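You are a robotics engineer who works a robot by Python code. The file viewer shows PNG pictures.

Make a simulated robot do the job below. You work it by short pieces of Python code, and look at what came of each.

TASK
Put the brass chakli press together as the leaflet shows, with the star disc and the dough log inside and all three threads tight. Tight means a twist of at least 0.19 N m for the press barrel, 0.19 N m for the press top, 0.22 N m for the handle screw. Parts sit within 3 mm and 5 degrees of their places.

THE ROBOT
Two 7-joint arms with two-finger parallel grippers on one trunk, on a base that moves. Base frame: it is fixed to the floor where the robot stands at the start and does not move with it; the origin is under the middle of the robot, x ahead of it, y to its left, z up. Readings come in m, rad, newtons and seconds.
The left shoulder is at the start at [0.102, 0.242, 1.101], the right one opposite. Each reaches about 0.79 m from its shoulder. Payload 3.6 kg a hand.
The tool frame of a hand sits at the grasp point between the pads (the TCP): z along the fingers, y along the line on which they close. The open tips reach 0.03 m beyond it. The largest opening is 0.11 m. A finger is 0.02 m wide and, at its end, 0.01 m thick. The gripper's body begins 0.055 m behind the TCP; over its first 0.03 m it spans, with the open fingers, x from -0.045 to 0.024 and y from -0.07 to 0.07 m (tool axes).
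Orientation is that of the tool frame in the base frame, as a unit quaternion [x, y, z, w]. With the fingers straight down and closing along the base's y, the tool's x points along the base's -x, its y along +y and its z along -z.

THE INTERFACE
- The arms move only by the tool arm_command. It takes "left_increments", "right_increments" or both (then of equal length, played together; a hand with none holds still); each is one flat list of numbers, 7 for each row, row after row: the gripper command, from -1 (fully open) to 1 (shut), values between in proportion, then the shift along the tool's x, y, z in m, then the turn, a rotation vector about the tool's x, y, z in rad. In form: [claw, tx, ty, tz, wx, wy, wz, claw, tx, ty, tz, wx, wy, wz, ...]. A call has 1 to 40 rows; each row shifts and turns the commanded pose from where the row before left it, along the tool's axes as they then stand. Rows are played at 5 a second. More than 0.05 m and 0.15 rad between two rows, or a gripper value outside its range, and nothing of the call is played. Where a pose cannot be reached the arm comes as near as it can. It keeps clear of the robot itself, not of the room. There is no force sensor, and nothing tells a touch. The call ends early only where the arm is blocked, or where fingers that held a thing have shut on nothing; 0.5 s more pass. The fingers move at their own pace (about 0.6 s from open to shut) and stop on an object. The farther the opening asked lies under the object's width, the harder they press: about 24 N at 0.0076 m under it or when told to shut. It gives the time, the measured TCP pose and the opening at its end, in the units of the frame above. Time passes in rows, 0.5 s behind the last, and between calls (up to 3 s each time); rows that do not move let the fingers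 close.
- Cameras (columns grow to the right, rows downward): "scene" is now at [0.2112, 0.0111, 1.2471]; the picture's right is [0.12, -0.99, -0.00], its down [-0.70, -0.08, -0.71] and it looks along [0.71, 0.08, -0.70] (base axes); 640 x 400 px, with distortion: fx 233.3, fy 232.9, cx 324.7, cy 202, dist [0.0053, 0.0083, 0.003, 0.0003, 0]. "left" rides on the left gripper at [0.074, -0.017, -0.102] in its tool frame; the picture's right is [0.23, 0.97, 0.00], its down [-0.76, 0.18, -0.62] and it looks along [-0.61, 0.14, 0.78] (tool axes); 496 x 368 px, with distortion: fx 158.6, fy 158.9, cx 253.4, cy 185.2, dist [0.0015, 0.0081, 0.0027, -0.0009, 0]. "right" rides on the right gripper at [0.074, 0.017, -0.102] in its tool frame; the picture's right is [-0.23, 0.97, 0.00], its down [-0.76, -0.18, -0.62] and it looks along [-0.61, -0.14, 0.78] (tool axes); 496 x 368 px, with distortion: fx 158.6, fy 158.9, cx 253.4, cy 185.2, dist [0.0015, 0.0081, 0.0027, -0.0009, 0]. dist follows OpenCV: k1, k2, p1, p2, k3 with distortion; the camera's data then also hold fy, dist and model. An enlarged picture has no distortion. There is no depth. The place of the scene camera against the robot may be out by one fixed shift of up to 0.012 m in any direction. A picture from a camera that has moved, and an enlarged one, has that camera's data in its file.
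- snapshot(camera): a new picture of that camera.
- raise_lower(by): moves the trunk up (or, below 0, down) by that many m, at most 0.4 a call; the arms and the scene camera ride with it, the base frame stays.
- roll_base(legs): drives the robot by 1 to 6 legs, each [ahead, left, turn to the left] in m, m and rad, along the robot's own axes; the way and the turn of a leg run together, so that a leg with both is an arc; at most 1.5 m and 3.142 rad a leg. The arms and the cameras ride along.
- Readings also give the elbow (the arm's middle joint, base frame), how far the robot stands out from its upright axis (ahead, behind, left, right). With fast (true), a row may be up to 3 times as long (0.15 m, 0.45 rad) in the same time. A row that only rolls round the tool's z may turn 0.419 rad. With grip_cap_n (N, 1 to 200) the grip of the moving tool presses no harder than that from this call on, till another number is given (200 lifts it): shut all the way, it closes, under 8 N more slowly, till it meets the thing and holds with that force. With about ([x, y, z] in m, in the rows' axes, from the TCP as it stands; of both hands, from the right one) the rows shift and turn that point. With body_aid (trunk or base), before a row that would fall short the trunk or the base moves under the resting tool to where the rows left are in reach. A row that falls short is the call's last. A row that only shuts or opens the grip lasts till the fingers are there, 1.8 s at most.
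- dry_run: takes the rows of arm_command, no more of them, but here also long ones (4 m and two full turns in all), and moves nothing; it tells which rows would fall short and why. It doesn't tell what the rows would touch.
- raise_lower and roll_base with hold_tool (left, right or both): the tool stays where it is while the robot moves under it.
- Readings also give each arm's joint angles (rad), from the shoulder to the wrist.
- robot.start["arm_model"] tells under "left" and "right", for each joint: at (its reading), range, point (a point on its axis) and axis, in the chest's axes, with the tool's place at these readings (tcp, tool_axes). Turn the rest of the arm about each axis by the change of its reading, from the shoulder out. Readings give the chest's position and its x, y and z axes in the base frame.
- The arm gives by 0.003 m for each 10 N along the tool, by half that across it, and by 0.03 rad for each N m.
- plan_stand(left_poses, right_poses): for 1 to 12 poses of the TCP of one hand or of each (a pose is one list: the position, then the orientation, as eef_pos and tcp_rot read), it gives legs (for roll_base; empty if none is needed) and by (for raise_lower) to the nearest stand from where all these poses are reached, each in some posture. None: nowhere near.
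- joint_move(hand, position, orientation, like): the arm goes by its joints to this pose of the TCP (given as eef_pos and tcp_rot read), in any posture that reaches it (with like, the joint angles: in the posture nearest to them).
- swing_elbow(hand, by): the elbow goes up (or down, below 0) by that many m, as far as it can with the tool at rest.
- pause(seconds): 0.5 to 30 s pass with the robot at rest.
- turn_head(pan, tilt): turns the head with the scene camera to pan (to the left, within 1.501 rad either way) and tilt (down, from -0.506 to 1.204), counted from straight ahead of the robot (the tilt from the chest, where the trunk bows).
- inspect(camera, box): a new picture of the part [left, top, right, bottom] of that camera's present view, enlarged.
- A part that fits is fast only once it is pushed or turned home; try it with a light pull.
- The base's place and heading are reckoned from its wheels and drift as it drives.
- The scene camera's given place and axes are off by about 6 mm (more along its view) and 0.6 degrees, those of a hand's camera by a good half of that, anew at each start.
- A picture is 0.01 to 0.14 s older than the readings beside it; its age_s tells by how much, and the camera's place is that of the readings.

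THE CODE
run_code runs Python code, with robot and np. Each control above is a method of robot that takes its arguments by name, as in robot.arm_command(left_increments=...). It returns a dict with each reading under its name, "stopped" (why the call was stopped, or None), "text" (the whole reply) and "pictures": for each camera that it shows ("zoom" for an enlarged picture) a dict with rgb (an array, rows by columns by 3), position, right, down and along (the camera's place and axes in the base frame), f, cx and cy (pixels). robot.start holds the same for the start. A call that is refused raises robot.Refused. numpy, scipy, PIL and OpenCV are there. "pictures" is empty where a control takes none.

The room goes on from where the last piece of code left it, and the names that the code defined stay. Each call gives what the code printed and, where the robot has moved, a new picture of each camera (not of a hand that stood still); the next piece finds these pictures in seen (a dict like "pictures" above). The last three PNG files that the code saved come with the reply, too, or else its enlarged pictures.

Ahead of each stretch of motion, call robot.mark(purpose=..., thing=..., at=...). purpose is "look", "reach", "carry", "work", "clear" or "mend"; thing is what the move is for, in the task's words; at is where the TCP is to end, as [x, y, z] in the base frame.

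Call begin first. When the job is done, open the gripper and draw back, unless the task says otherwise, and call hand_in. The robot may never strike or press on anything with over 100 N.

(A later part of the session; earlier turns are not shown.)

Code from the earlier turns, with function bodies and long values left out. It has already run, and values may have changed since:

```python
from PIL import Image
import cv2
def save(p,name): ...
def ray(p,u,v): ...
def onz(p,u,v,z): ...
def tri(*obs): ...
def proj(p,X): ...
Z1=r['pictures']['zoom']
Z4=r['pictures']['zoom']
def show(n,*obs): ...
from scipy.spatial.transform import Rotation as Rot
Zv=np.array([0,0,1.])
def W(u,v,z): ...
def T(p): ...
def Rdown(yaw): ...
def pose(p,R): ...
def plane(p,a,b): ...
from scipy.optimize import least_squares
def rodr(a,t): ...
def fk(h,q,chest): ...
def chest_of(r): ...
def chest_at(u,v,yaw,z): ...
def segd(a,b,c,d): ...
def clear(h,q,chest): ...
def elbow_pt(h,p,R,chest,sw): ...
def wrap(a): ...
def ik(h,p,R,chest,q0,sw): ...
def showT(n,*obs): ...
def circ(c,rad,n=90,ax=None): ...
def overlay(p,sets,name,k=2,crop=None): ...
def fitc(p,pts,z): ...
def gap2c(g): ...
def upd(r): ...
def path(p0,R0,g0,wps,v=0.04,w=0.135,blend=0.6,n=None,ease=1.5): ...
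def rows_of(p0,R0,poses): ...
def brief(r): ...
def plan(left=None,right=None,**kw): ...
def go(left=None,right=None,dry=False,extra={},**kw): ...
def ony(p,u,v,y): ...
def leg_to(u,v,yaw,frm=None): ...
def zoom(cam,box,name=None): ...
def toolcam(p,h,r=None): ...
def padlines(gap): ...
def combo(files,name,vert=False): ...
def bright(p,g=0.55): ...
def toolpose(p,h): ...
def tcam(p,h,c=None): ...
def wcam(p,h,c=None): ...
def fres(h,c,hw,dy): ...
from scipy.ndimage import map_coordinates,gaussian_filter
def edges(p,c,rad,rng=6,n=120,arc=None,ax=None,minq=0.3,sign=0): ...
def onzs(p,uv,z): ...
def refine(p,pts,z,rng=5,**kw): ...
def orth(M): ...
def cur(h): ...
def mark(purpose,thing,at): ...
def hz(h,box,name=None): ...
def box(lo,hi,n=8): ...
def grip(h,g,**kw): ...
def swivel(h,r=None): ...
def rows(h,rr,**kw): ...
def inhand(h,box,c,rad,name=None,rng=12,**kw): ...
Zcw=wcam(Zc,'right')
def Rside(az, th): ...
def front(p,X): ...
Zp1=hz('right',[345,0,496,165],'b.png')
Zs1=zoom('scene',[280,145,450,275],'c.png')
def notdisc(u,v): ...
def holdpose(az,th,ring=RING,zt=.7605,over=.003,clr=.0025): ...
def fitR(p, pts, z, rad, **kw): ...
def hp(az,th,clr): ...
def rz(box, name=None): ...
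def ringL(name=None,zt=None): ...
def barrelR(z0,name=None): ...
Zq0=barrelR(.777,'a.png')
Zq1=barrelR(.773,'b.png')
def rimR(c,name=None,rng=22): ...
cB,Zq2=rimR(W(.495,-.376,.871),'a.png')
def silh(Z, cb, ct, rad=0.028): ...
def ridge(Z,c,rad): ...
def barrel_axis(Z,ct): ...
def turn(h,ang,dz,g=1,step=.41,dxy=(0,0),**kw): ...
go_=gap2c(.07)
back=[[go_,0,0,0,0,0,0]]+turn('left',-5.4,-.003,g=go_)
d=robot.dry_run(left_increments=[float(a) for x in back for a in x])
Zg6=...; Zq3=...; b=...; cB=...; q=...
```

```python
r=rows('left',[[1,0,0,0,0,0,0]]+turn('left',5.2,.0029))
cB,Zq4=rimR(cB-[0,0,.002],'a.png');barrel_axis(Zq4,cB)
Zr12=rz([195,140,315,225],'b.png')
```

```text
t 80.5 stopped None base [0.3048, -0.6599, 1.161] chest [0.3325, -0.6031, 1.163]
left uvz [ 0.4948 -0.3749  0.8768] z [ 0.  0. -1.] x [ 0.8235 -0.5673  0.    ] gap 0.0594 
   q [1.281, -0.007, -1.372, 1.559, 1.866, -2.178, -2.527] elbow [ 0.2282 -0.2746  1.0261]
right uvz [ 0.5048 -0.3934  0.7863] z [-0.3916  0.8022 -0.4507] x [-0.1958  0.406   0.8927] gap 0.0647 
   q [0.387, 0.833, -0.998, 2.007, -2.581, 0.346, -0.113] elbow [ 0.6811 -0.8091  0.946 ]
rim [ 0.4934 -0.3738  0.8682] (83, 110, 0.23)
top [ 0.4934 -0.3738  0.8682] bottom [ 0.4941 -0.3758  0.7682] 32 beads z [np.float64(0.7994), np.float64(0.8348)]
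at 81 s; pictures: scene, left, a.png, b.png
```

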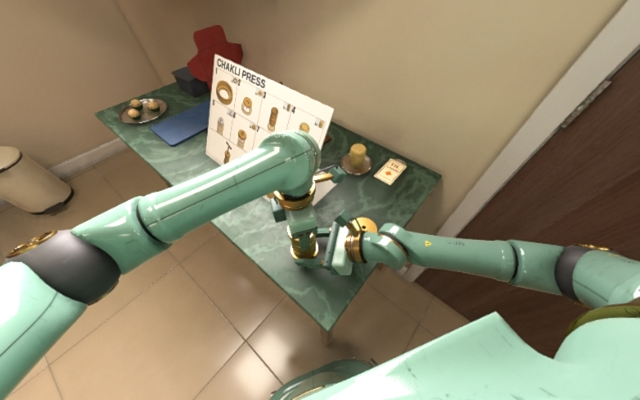

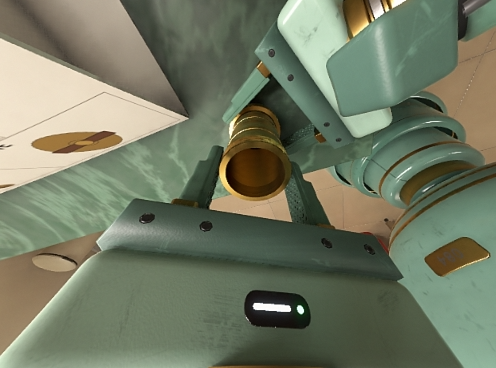

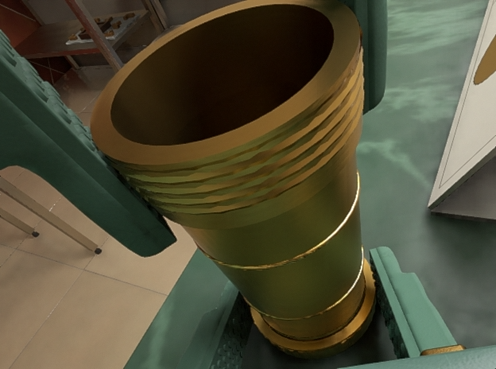

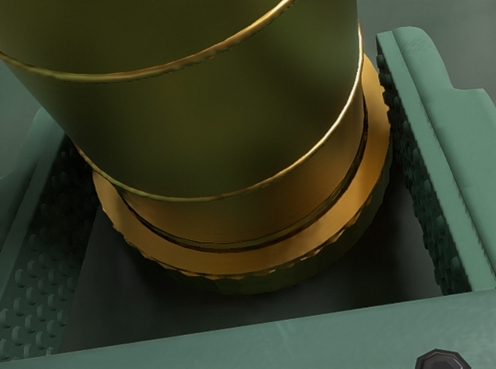

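```python
r=rows('left',[[go_,0,0,0,0,0,0]]+turn('left',-5.2,-.0015,g=go_))
REFR=zoom('right',[0,0,200,150]);REFR2=zoom('right',[296,0,496,200]);REFK=rz([205,145,300,215])
def camrot(A,B):
    a=cv2.cvtColor(np.asarray(A['rgb']).astype(np.uint8),cv2.COLOR_RGB2GRAY);b=cv2.cvtColor(np.asarray(B['rgb']).astype(np.uint8),cv2.COLOR_RGB2GRAY)
    p=cv2.goodFeaturesToTrack(a,200,0.02,8);p2,st,er=cv2.calcOpticalFlowPyrLK(a,b,p,None,winSize=(25,25),maxLevel=3)
    ok=(st[:,0]==1)&(er[:,0]<8);return p[ok,0],p2[ok,0]
r=rows('left',[[1,0,0,0,0,0,0]]+turn('left',3.0,.0015))
cB,Zq5=rimR(cB-[0,0,.001],'a.png');barrel_axis(Zq5,cB)
Zr13=rz([195,140,315,225],'b.png')
B=zoom('right',[0,0,200,150],'c.png');p1,p2=camrot(REFR,B);m=p1[:,0]<280;print(np.median((p2-p1)[m],0),m.sum(),B['f'])
```

```text
t 84.2 stopped None base [0.3048, -0.6599, 1.161] chest [0.3328, -0.603, 1.1626]
left uvz [ 0.4935 -0.3752  0.8767] z [ 0.0012 -0.0016 -1.    ] x [-0.1098 -0.994   0.0014] gap 0.0703 
   q [1.785, -0.042, -1.92, 1.566, 2.037, -1.447, 2.443] elbow [ 0.2506 -0.257   1.1672]
right uvz [ 0.5045 -0.3938  0.7862] z [-0.3901  0.8039 -0.4489] x [-0.198   0.4028  0.8936] gap 0.0647 
   q [0.382, 0.831, -0.993, 2.011, -2.592, 0.351, -0.115] elbow [ 0.68   -0.809   0.9446]
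t 87.0 stopped None base [0.3048, -0.6599, 1.161] chest [0.3324, -0.6035, 1.1627]
left uvz [ 0.4951 -0.375   0.877 ] z [-0.0031 -0.0055 -1.    ] x [-0.0287  0.9996 -0.0054] gap 0.0587 
   q [1.473, 0.01, -1.578, 1.557, 1.915, -1.89, -0.41] elbow [ 0.2331 -0.2573  1.0785]
right uvz [ 0.5038 -0.3934  0.786 ] z [-0.3946  0.8028 -0.447 ] x [-0.19    0.4047  0.8945] gap 0.0647 
   q [0.391, 0.833, -1.0, 2.009, -2.576, 0.347, -0.113] elbow [ 0.6795 -0.8072  0.9409]
rim [ 0.4961 -0.3773  0.8681] (54, 57, 0.16)
top [ 0.4961 -0.3773  0.8681] bottom [ 0.4913 -0.3713  0.7681] 24 beads z [np.float64(0.7948), np.float64(0.8371)]
[8.0975 5.2928] 74 393.5
at 87 s; pictures: scene, left, a.png, b.png, c.png
```

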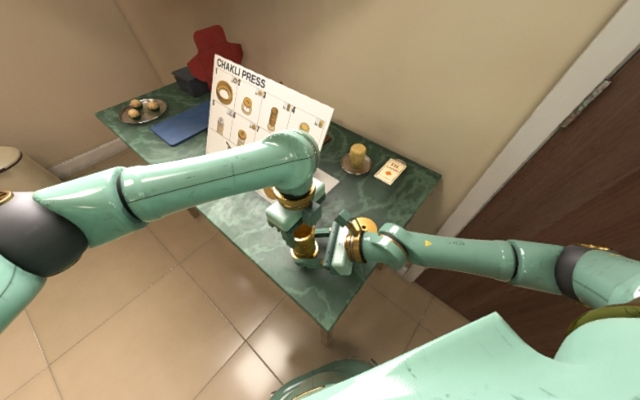

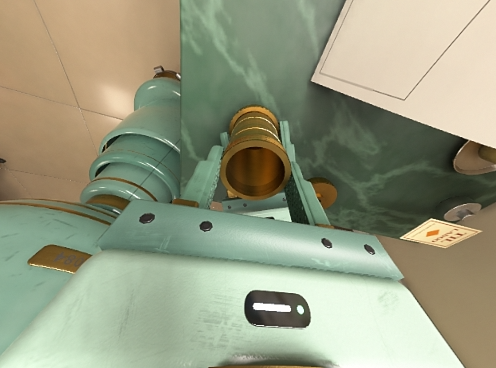

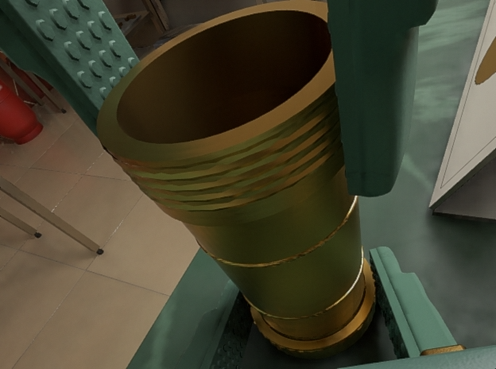

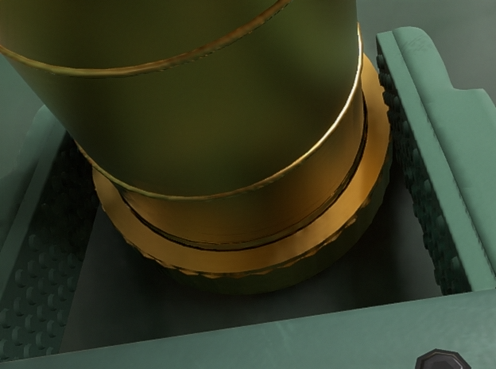

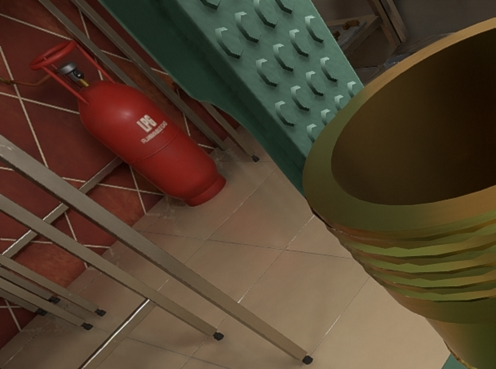

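```python
def rotfit(pairs):
    A=[];Bv=[]
    for Za_,p1,p2 in pairs:
        A+= [ray(Za_,*x)[1] for x in p1];Bv+=[ray(Za_,*x)[1] for x in p2]
    A=np.array(A);Bv=np.array(Bv)
    s=least_squares(lambda w:(Rot.from_rotvec(w).apply(Bv)-A).ravel()*1e3,np.zeros(3),loss='cauchy',f_scale=.5,x_scale=1e-3)
    return T(s.x),(np.abs(s.fun).reshape(-1,3).max(1)<1).mean()
print('camera turn',rotfit([(REFR,p1[m],p2[m])]))
K2=rz([205,145,300,215])
Image.fromarray(np.vstack([bright(REFK)['rgb'][150:],bright(K2)['rgb'][150:]])).resize((992,876),Image.BICUBIC).save('a.png')
Zg7=hz('left',[180,90,330,215],'b.png');q=tcam(Zg7,'left');t,R=Zg7['tool']
b=fitR(q,proj(q,circ([0,0,.0105],.025,6)),.0105,.025,rng=12,sign=1);print('rim in tool',b,T(t+R@b[0]))
Zl6=ringL('c.png')
```

```text
camera turn (array([-0.003 ,  0.0088, -0.0003]), np.float64(0.972972972972973))
rim in tool (array([0.0005, 0.0001, 0.0102]), (120, 120, 0.11)) [ 0.4948 -0.3761  0.8669]
ring L [ 0.4944 -0.377   0.774 ] 0.033152151516146054 (31, 32, 0.09) in tool [ 0.0001 -0.      0.1031] tool [ 0.4947 -0.3766  0.8771]
at 87 s; pictures: a.png, b.png, c.png
```

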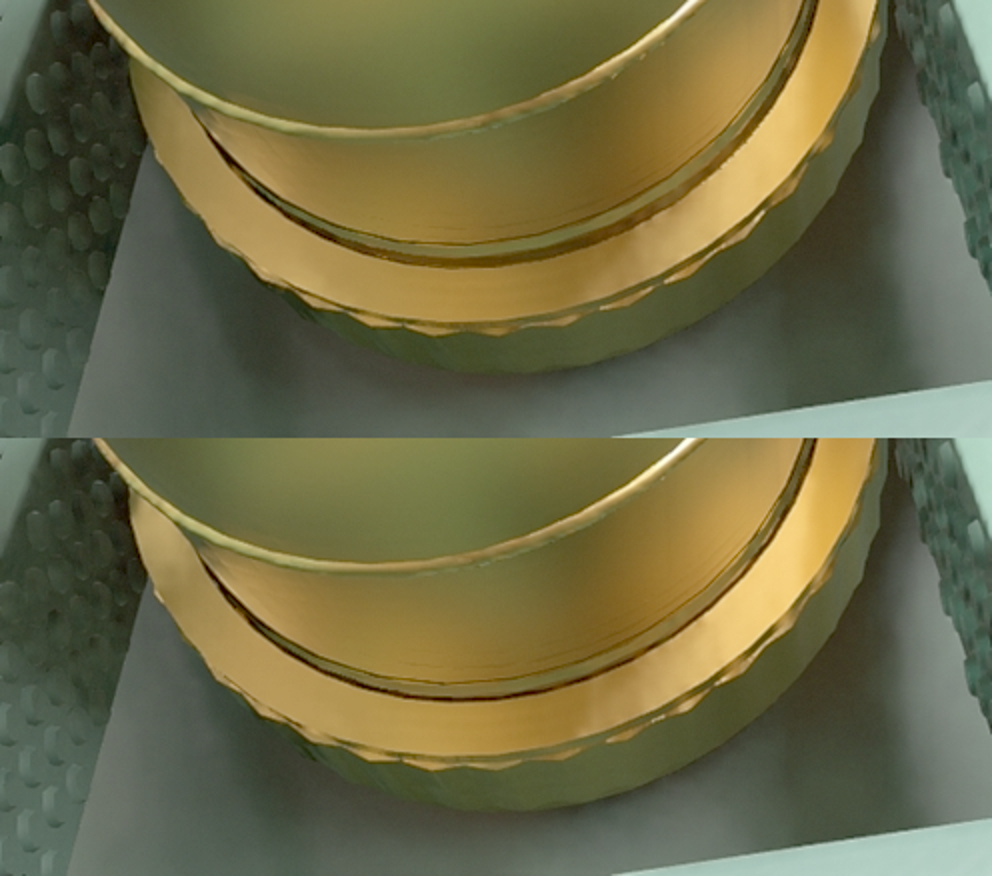

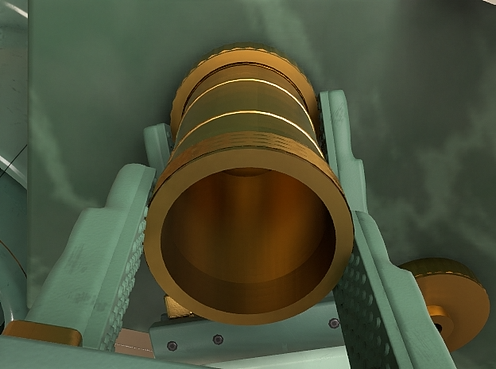

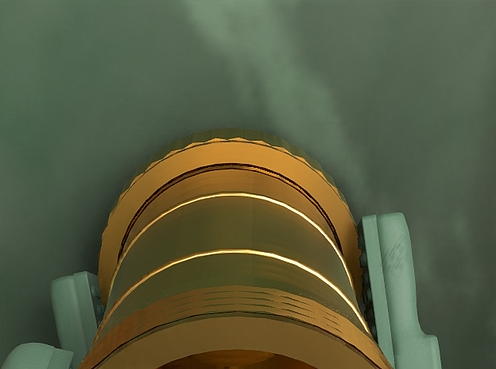

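```python
R0=cur('left')[1];RR0=cur('right')[1]
r=rows('left',[[1,0,0,0,0,0,0],[1,0,0,0,0,0,.12],[1,0,0,0,0,0,.16],[1,0,0,0,0,0,.12]],grip_cap_n=22)
print('left turned',Rot.from_matrix(R0.T@cur('left')[1]).as_rotvec(),'right',T(Rot.from_matrix(cur('right')[1]@RR0.T).as_rotvec()))
B=zoom('right',[0,0,200,150]);p1,p2=camrot(REFR,B);m=p1[:,0]<280;print('camera turn',rotfit([(REFR,p1[m],p2[m])]))
K3=rz([205,145,300,215])
Image.fromarray(np.vstack([bright(K2)['rgb'][150:],bright(K3)['rgb'][150:]])).resize((992,876),Image.BICUBIC).save('a.png')
cB,Zq6=rimR(W(.4945,-.3755,.868))
Image.fromarray(np.hstack([bright(Zq5)['rgb'],bright(Zq6)['rgb']])).resize((1984,738),Image.BICUBIC).save('b.png')
```

```text
t 88.3 stopped None base [0.3049, -0.6599, 1.161] chest [0.3327, -0.6033, 1.1627]
left uvz [ 0.495  -0.3763  0.8763] z [ 0.0013 -0.0062 -1.    ] x [ 0.365   0.931  -0.0053] gap 0.0588 
   q [1.438, 0.014, -1.541, 1.566, 1.902, -1.937, -0.798] elbow [ 0.229  -0.2566  1.0702]
right uvz [ 0.5038 -0.3935  0.7858] z [-0.3933  0.8033 -0.4472] x [-0.1927  0.4036  0.8944] gap 0.0647 
   q [0.386, 0.831, -0.997, 2.009, -2.583, 0.349, -0.113] elbow [ 0.6791 -0.8071  0.9432]
left turned [-0.0038 -0.0003  0.4044] right [ 0.0007 -0.0024  0.    ]
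camera turn (array([-0.0013,  0.0053, -0.0003]), np.float64(0.8775510204081632))
rim [ 0.4963 -0.3776  0.868 ] (50, 57, 0.19)
at 88 s; pictures: scene, left, a.png, b.png
```

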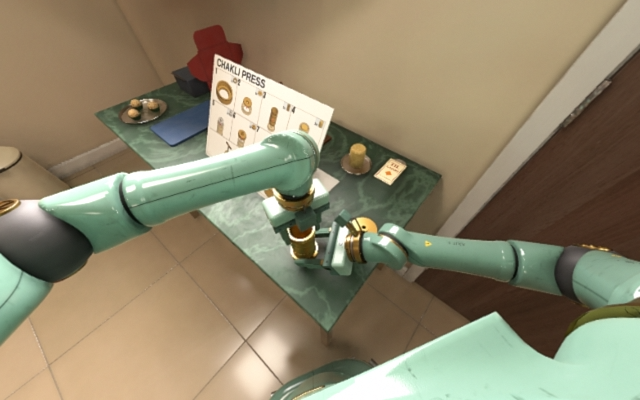

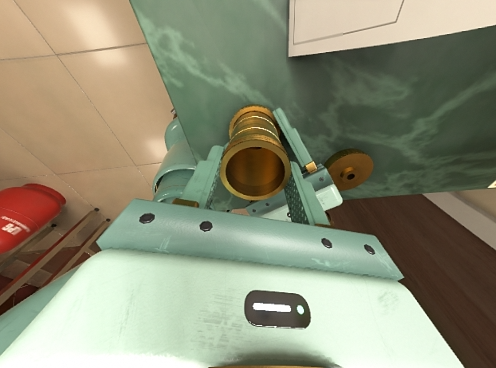

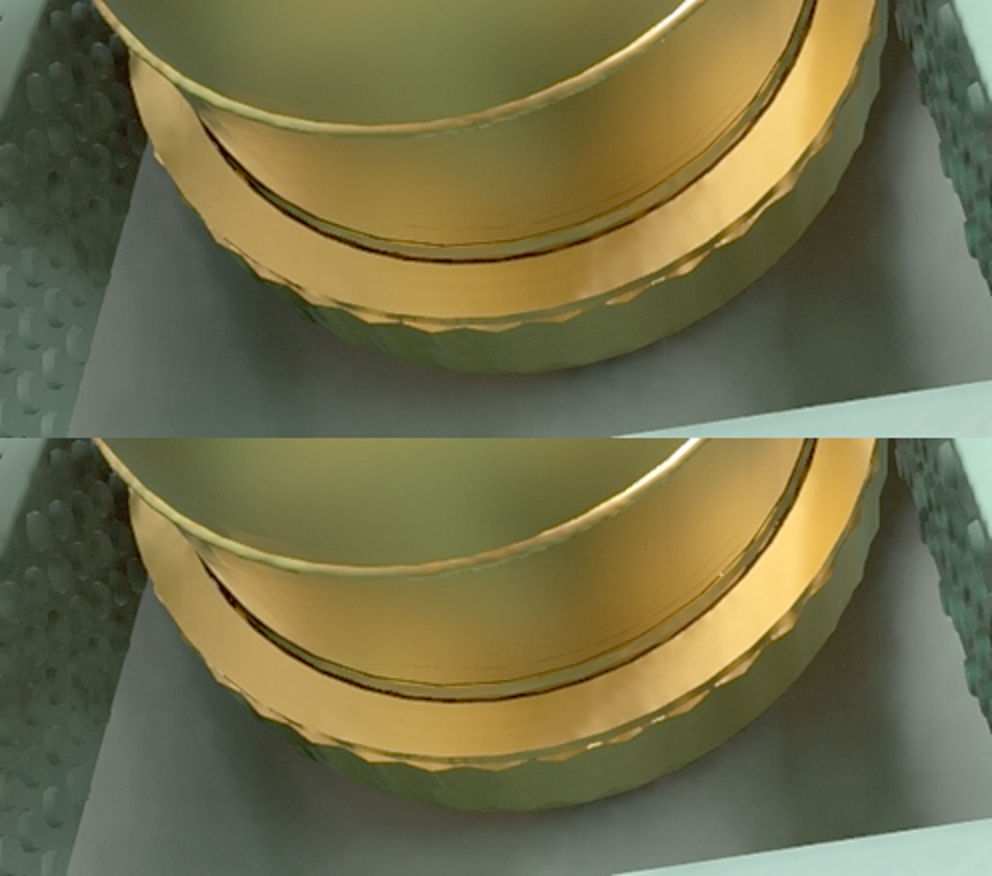

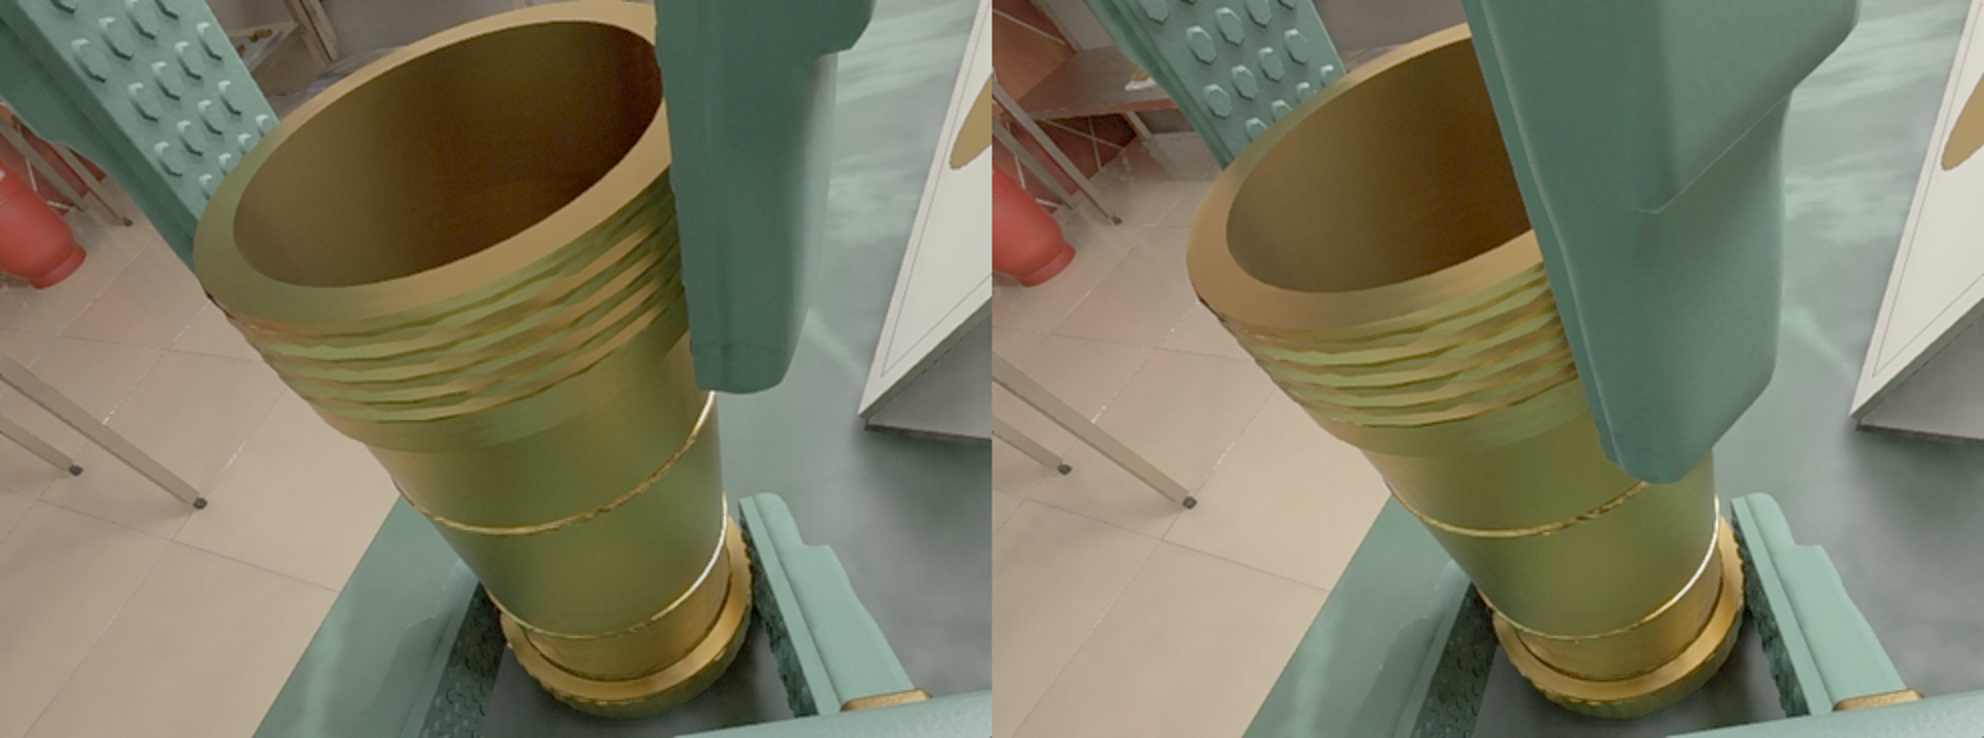

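```python
C0=W(.4944,-.3757,.774)
def planepts(p,uv,c,n):
    d=np.array(p['along'])+((uv[:,0]-p['cx'])/p['f'])[:,None]*np.array(p['right'])+((uv[:,1]-p['cy'])/p['f'])[:,None]*np.array(p['down'])
    return p['position']+d*(((c-p['position'])@n)/(d@n))[:,None]
def pxres(p,E,c,rad,ax):
    uv=proj(p,circ(c,rad,720,ax));i=np.linalg.norm(E[:,None]-uv[None],axis=2).argmin(1);tg=uv[(i+1)%720]-uv[i-1];tg/=np.linalg.norm(tg,axis=1)[:,None];w=E-uv[i]
    return tg[:,0]*w[:,1]-tg[:,1]*w[:,0]
Zs=[Zq1,Zq2,Zq3,Zq4,Zq5,Zq6];init=[W(.4966,-.3774,.8735),W(.4936,-.3741,.8719),W(.4936,-.3743,.8704),W(.4934,-.3738,.8682),W(.4945,-.374,.868),W(.4945,-.374,.868)]
xmax=[335,400,400,400,325,245]
outs=[]
for k,(Z,c,xm) in enumerate(zip(Zs,init,xmax)):
    x=np.r_[c,0,0]
    for rg in (7,4,2.5):
        E=edges(Z,x[:3],.025,rg,n=240,ax=np.r_[x[3:],1],arc=lambda u,v:u<xm,sign=1)
        s=least_squares(lambda y:np.r_[pxres(Z,E,y[:3],.025,np.r_[y[3:],1]),y[3:]/.05],x,loss='cauchy',f_scale=.4,x_scale=1e-3);x=s.x
    print(k,T(x[:3]),T(np.r_[x[3:],0])[:2],(np.abs(s.fun)<.6).sum(),len(E),round(np.median(np.abs(s.fun)),2))
    overlay(bright(Z),[circ(x[:3],.025,90,np.r_[x[3:],1])],f'{k}.png',k=2,crop=[50,0,380,240])
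combo(['0.png','1.png','2.png'],'r1.png');combo(['3.png','4.png','5.png'],'r2.png');combo(['r1.png','r2.png'],'a.png',True)
```

```text
0 [ 0.495  -0.3764  0.8729] [ 0.0055 -0.0067] 151 149 0.22
1 [ 0.4938 -0.3744  0.8718] [-0.0056  0.0119] 170 168 0.23
2 [ 0.4941 -0.3748  0.8706] [-0.0032  0.0078] 164 162 0.23
3 [ 0.494  -0.3745  0.8686] [-0.0036  0.0108] 241 239 0.1
4 [ 0.4931 -0.3729  0.8673] [-0.0121  0.0269] 160 158 0.22
5 [ 0.4932 -0.3731  0.867 ] [-0.0078  0.0228] 117 115 0.19
at 88 s; pictures: a.png
```

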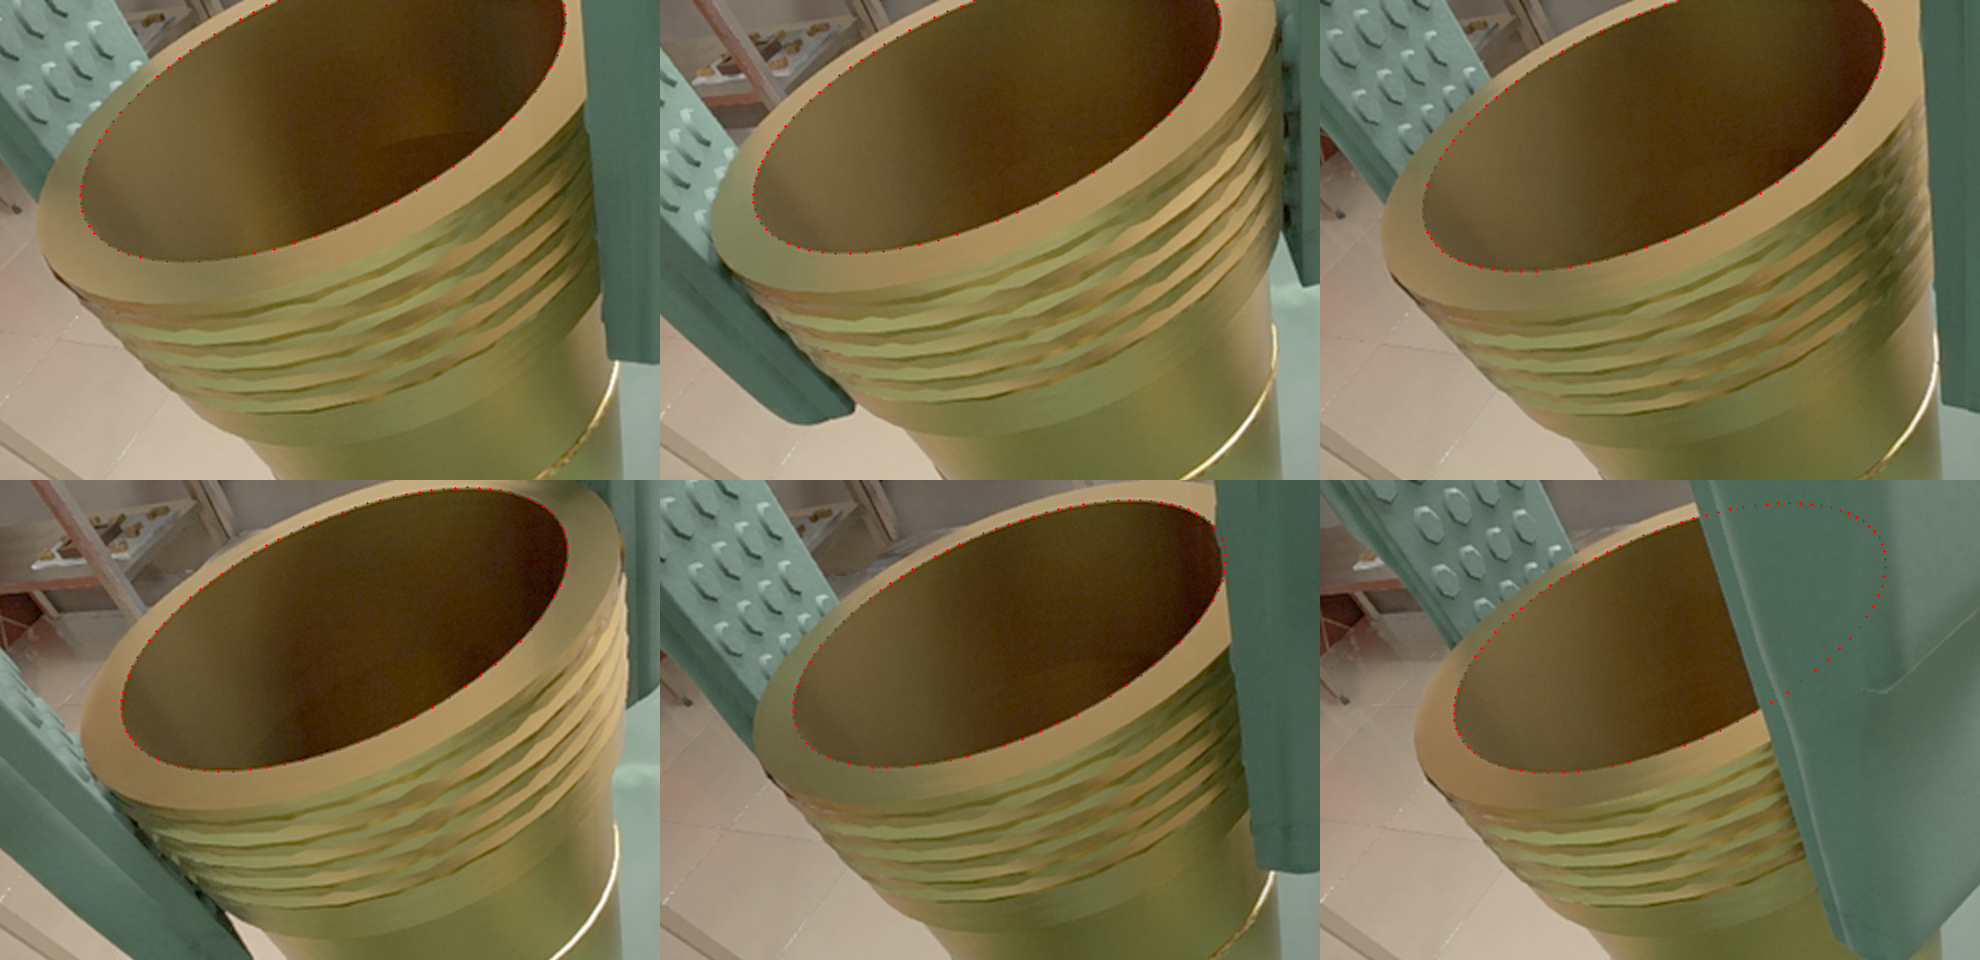

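```python
def rim5(c,name=None,xm=400,box=[100,0,330,215]):
    Z=rz(box);x=np.r_[c,0,0]
    for rg in (8,4,2.5):
        E=edges(Z,x[:3],.025,rg,n=240,ax=np.r_[x[3:],1],arc=lambda u,v:u<xm,sign=1)
        s=least_squares(lambda y:np.r_[pxres(Z,E,y[:3],.025,np.r_[y[3:],1]),y[3:]/.05],x,loss='cauchy',f_scale=.4,x_scale=1e-3);x=s.x
    print('rim',T(x[:3]),T(np.r_[x[3:],0])[:2],(np.abs(s.fun)<.6).sum(),len(E))
    if name: overlay(bright(Z),[circ(x[:3],.025,90,np.r_[x[3:],1])],name,k=2)
    return x[:3]
def twist():
    B=zoom('right',[0,0,200,150]);p1,p2=camrot(REFR,B);m=p1[:,0]<250;print('holder turn',rotfit([(REFR,p1[m],p2[m])]))
R0=cur('left')[1]
r=rows('left',turn('left',1.9,.0006,step=.35),grip_cap_n=14)
print('left turned',Rot.from_matrix(R0.T@cur('left')[1]).as_rotvec());twist()
cB=rim5(W(.4938,-.374,.8663),'a.png')
```

```text
t 90.1 stopped None base [0.3048, -0.6599, 1.161] chest [0.3325, -0.6031, 1.1629]
left uvz [ 0.4932 -0.3753  0.8763] z [-0.0018  0.0008 -1.    ] x [ 0.7622 -0.6473 -0.0019] gap 0.0586 
   q [1.257, -0.01, -1.346, 1.562, 1.861, -2.215, -2.616] elbow [ 0.2243 -0.2793  1.0184]
right uvz [ 0.5039 -0.3935  0.7855] z [-0.3868  0.8059 -0.4482] x [-0.1952  0.4035  0.8939] gap 0.0647 
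   q [0.386, 0.831, -0.997, 2.009, -2.587, 0.349, -0.115] elbow [ 0.6791 -0.8071  0.9432]
left turned [ 0.0082 -0.0011  1.899 ]
holder turn (array([0.0093, 0.0011, 0.0036]), np.float64(0.5))
rim [ 0.494  -0.3742  0.8664] [-0.0041  0.0141] 242 240
at 90 s; pictures: scene, left, a.png
```

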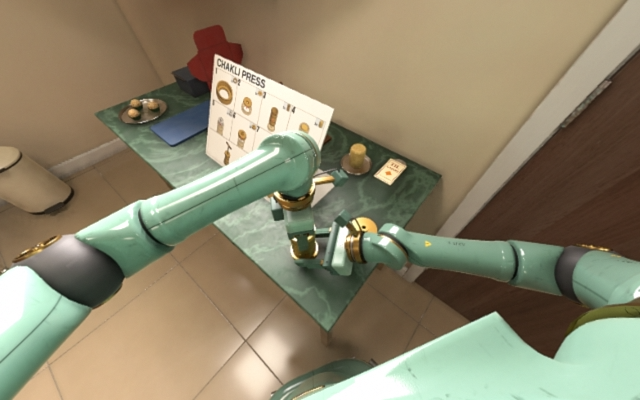

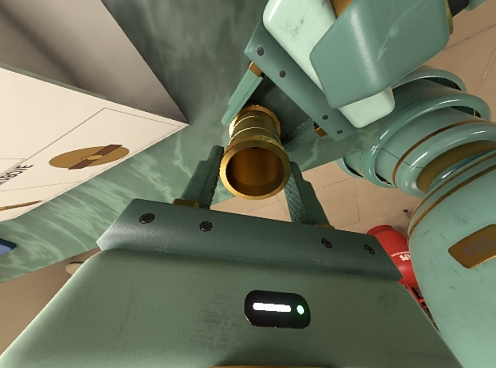

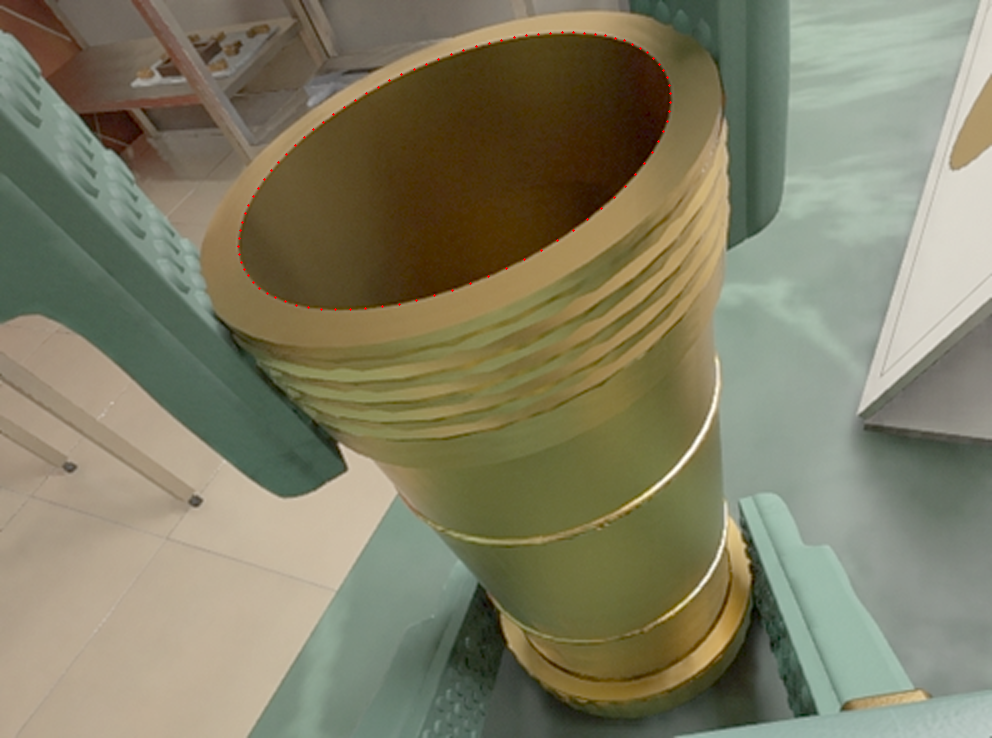

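```python
r=rows('left',[[go_,0,0,0,0,0,0]]+turn('left',-5.2,-.001,g=go_))
REFR=zoom('right',[0,40,150,200]);REFK=rz([205,145,300,215])
def twist():
    B=zoom('right',[0,40,150,200]);p1,p2=camrot(REFR,B);m=(p1[:,0]<330)&(p1[:,1]>p1[:,0]*.5);print('holder turn',rotfit([(REFR,p1[m],p2[m])]),m.sum(),np.median((p2-p1)[m],0))
R0=cur('left')[1];RR0=cur('right')[1]
r=rows('left',[[1,0,0,0,0,0,0]]+turn('left',2.1,.0008,step=.35))
print('left turned',Rot.from_matrix(R0.T@cur('left')[1]).as_rotvec(),'right',T(Rot.from_matrix(cur('right')[1]@RR0.T).as_rotvec()));twist()
cB=rim5(W(.4938,-.374,.8658),'a.png')
K3=rz([205,145,300,215])
Image.fromarray(np.vstack([bright(REFK)['rgb'][150:],bright(K3)['rgb'][150:]])).resize((992,876),Image.BICUBIC).save('b.png')
```

```text
t 93.8 stopped None base [0.3048, -0.6599, 1.161] chest [0.3329, -0.6016, 1.1647]
left uvz [ 0.4952 -0.3766  0.8766] z [-0.0012  0.0016 -1.    ] x [-0.2047 -0.9788 -0.0014] gap 0.0696 
   q [1.772, -0.04, -1.908, 1.566, 2.028, -1.464, 2.356] elbow [ 0.2517 -0.2525  1.1602]
right uvz [ 0.504  -0.3934  0.786 ] z [-0.3913  0.8031 -0.4492] x [-0.2003  0.4022  0.8934] gap 0.0647 
   q [0.384, 0.831, -0.993, 2.012, -2.592, 0.351, -0.115] elbow [ 0.6822 -0.8068  0.9417]
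t 96.2 stopped None base [0.3048, -0.6599, 1.161] chest [0.3327, -0.6017, 1.1647]
left uvz [ 0.4948 -0.3759  0.8761] z [ 0.0027  0.001  -1.    ] x [-0.7427  0.6697 -0.0013] gap 0.0592 
   q [1.557, 0.009, -1.672, 1.564, 1.934, -1.768, 0.365] elbow [ 0.2329 -0.2514  1.1028]
right uvz [ 0.5039 -0.3931  0.7871] z [-0.3814  0.8075 -0.4499] x [-0.1971  0.4044  0.8931] gap 0.0649 
   q [0.365, 0.824, -0.974, 2.016, -2.615, 0.365, -0.108] elbow [ 0.6791 -0.8078  0.9382]
left turned [ 0.0013 -0.0029  2.0972] right [-0.0012 -0.0021 -0.0105]
holder turn (array([-0.0019, -0.0023, -0.0116]), np.float64(0.7547169811320755)) 53 [-8.4581  3.4108]
rim [ 0.494  -0.3742  0.8664] [-0.0015  0.0109] 242 240
at 96 s; pictures: scene, left, a.png, b.png
```

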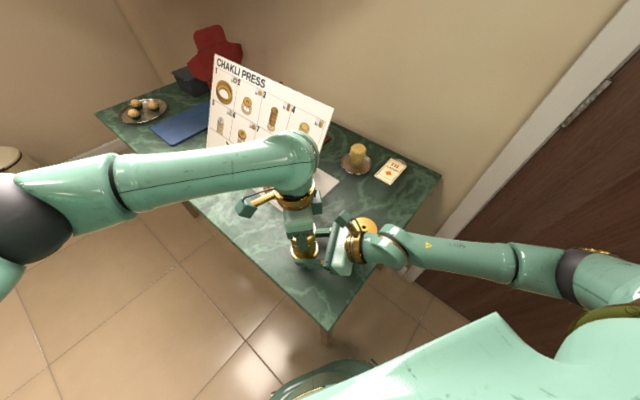

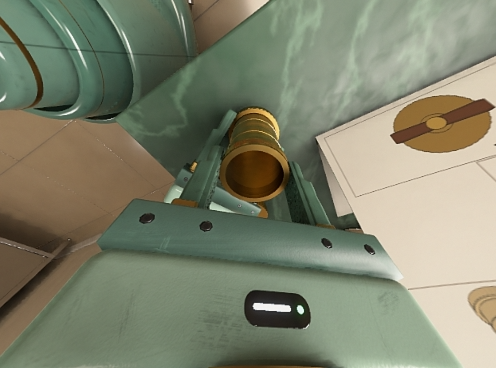

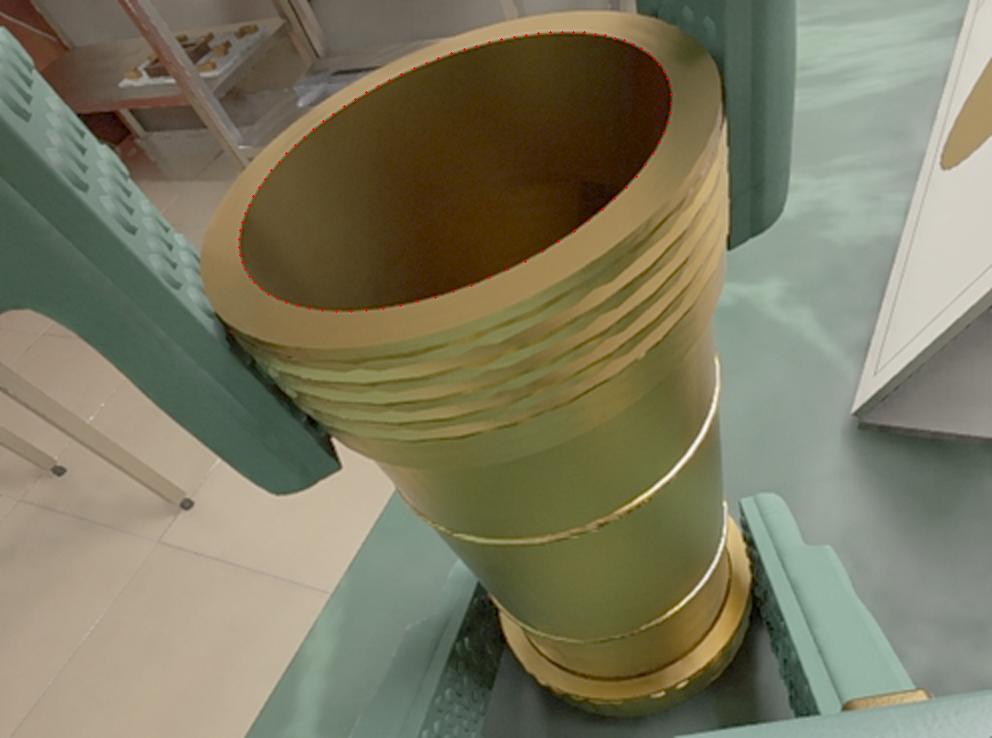

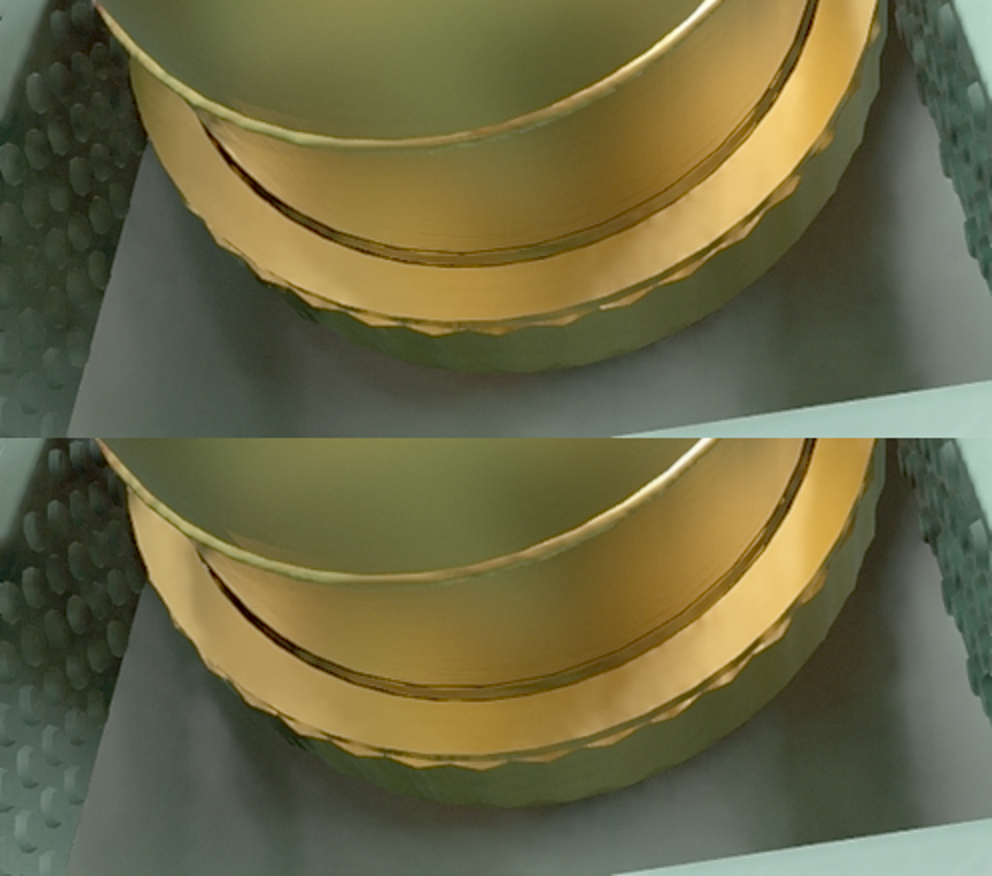

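```python
r=rows('left',[[1,0,0,0,0,0,.02],[1,0,0,0,0,0,.1],[1,0,0,0,0,0,.1]],grip_cap_n=20)
print('left turned',Rot.from_matrix(R0.T@cur('left')[1]).as_rotvec(),'right',T(Rot.from_matrix(cur('right')[1]@RR0.T).as_rotvec()));twist()
cB=rim5(W(.4938,-.374,.8662),xm=330)
Zs7=zoom('scene',[325,130,445,205],'a.png')
Zl7=hz('left',[380,100,496,300],'b.png')
```

```text
t 97.2 stopped None base [0.3048, -0.6599, 1.161] chest [0.3329, -0.6016, 1.1647]
left uvz [ 0.4946 -0.3759  0.8766] z [-0.0017  0.001  -1.    ] x [-0.5752  0.818   0.0018] gap 0.0588 
   q [1.539, 0.01, -1.651, 1.566, 1.93, -1.799, 0.152] elbow [ 0.2346 -0.2519  1.0947]
right uvz [ 0.5037 -0.3936  0.7871] z [-0.3836  0.8064 -0.4501] x [-0.1977  0.4044  0.8929] gap 0.0648 
   q [0.374, 0.827, -0.983, 2.016, -2.606, 0.361, -0.11] elbow [ 0.684  -0.806   0.9397]
left turned [-0.0006 -0.0004  2.3222] right [-0.0011 -0.0016 -0.0066]
holder turn (array([-0.0026, -0.0025, -0.0058]), np.float64(0.796875)) 64 [-5.4881  0.512 ]
rim [ 0.4941 -0.3743  0.8663] [0.0001 0.0093] 215 213
at 97 s; pictures: scene, left, a.png, b.png
```

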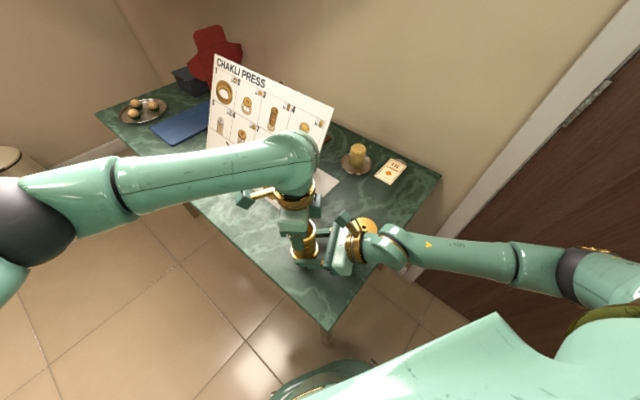

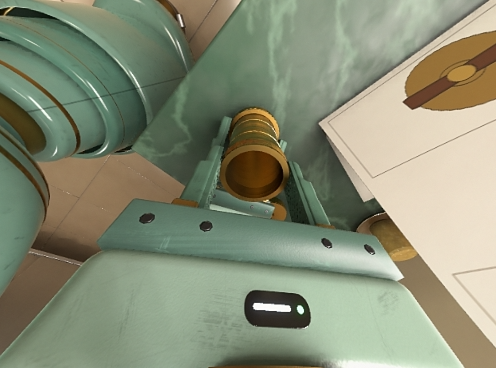

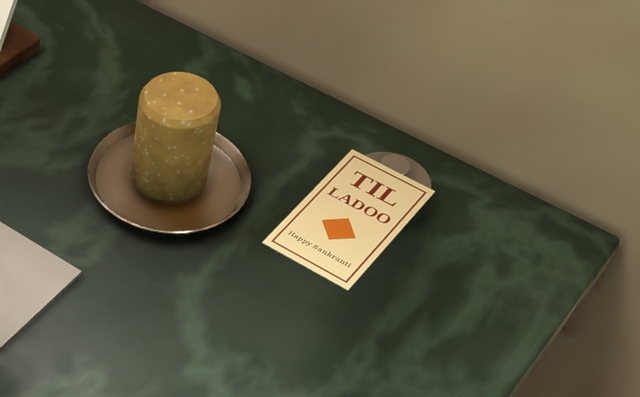

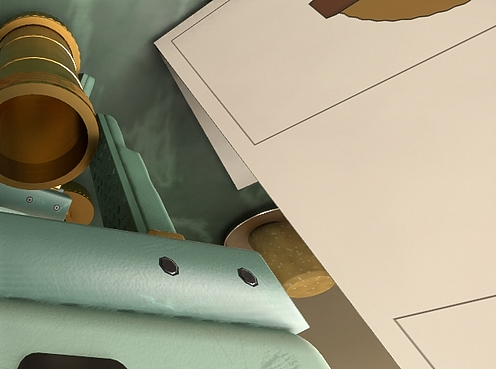

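```python
K4=rz([205,145,300,215])
Image.fromarray(np.vstack([bright(x)['rgb'][170:330] for x in (REFK,K3,K4)])).resize((992,960),Image.BICUBIC).save('b.png')
for n,a,b in (('card TL',(352,149),(309,238)),('card TR',(435,191),(269,300)),('card BL',(262,242),(210,223)),('card BR',(347,290),(175,286)),('dough top',(180,96),(407,60)),('knob',(396,161),(318,246))):
    showT(n,(Zs7,*a),(Zp1,*b))
for z in (.83,.835,.84):
    a=refine(Zp1,[(364,95),(385,50),(425,14),(448,28),(425,80),(380,108)],z);b=refine(Zs7,[(143,97),(180,72),(217,97),(180,121)],z)
    print(z,T(a[0]),a[1],T(b[0]),b[1])
print('ring scene',T(onz(Zs1,136,316,.774)))
```

```text
card TL [ 0.8169 -0.407   0.8606] [0.0021 0.0021]
card TR [ 0.8212 -0.4539  0.8572] [0.0007 0.0007]
card BL [ 0.7352 -0.405   0.8604] [0.0008 0.0008]
card BR [ 0.7373 -0.4514  0.856 ] [0.0007 0.0007]
dough top [ 0.7989 -0.3142  0.8609] [0.0002 0.0002]
knob [ 0.87   -0.4163  0.8194] [0.002 0.002]
0.83 [ 0.8273 -0.3092  0.83  ] 0.020914442181271805 [ 0.8332 -0.296   0.83  ] 0.021270030202008412
0.835 [ 0.8226 -0.3102  0.835 ] 0.02058484134906087 [ 0.8278 -0.2989  0.835 ] 0.021054655786713124
0.84 [ 0.818  -0.3113  0.84  ] 0.02025525241080335 [ 0.8224 -0.3018  0.84  ] 0.020826321231644036
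ring scene [ 0.4993 -0.3679  0.774 ]
at 97 s; pictures: b.png
```

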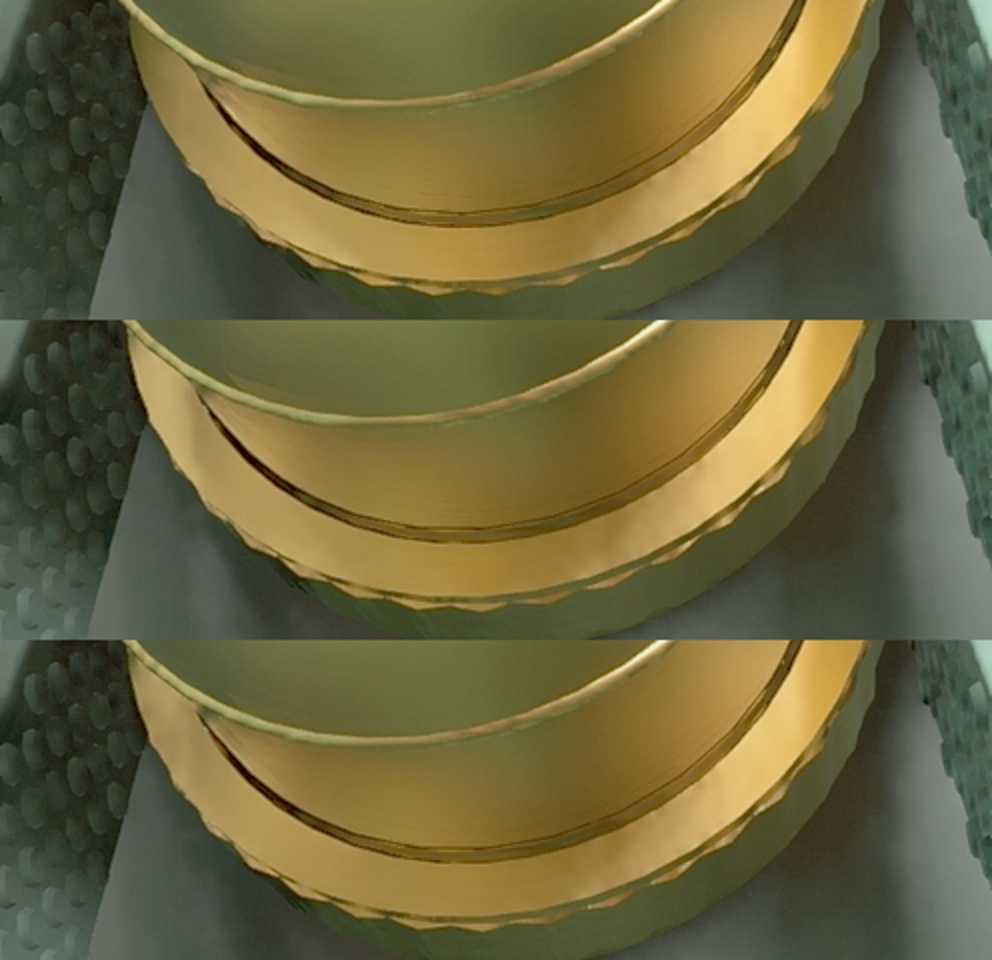

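```python
Z4w=wcam(Z4,'right');Z1w=wcam(Z1,'left')
showT('card TL',(Z4w,253,298),(Zcw,316,301),(Z1w,89,180))
showT('card TR',(Z4w,223,307),(Zcw,324,351),(Z1w,53,176))
showT('card BR',(Z4w,202,265),(Z1w,32,122))
for z in (.82,.83,.84): print([T(onz(Zp1,*uv,z)) for uv in [(309,238),(269,300),(210,223),(175,286)]])
print([T(onz(Zcw,*uv,.788)) for uv in [(362,223)]],T(onz(Zp1,318,246,.788)))
Image.fromarray(bright(Zp1,.45)['rgb']).resize((992,738),Image.BICUBIC).save('a.png')
```

```text
card TL [ 0.8403 -0.3837  0.8474] [0.0015 0.0051 0.0057]
card TR [ 0.8406 -0.4355  0.8461] [0.0012 0.005  0.0042]
card BR [ 0.761  -0.4387  0.8372] [0.0017 0.0017]
[array([ 0.8542, -0.4108,  0.82  ]), array([ 0.8574, -0.4636,  0.82  ]), array([ 0.765 , -0.4095,  0.82  ]), array([ 0.7637, -0.4611,  0.82  ])]
[array([ 0.8443, -0.4097,  0.83  ]), array([ 0.8474, -0.4609,  0.83  ]), array([ 0.7579, -0.4085,  0.83  ]), array([ 0.7566, -0.4585,  0.83  ])]
[array([ 0.8344, -0.4087,  0.84  ]), array([ 0.8374, -0.4582,  0.84  ]), array([ 0.7507, -0.4074,  0.84  ]), array([ 0.7495, -0.4559,  0.84  ])]
[array([ 0.8974, -0.4122,  0.788 ])] [ 0.8994 -0.4196  0.788 ]
at 97 s; pictures: a.png
```

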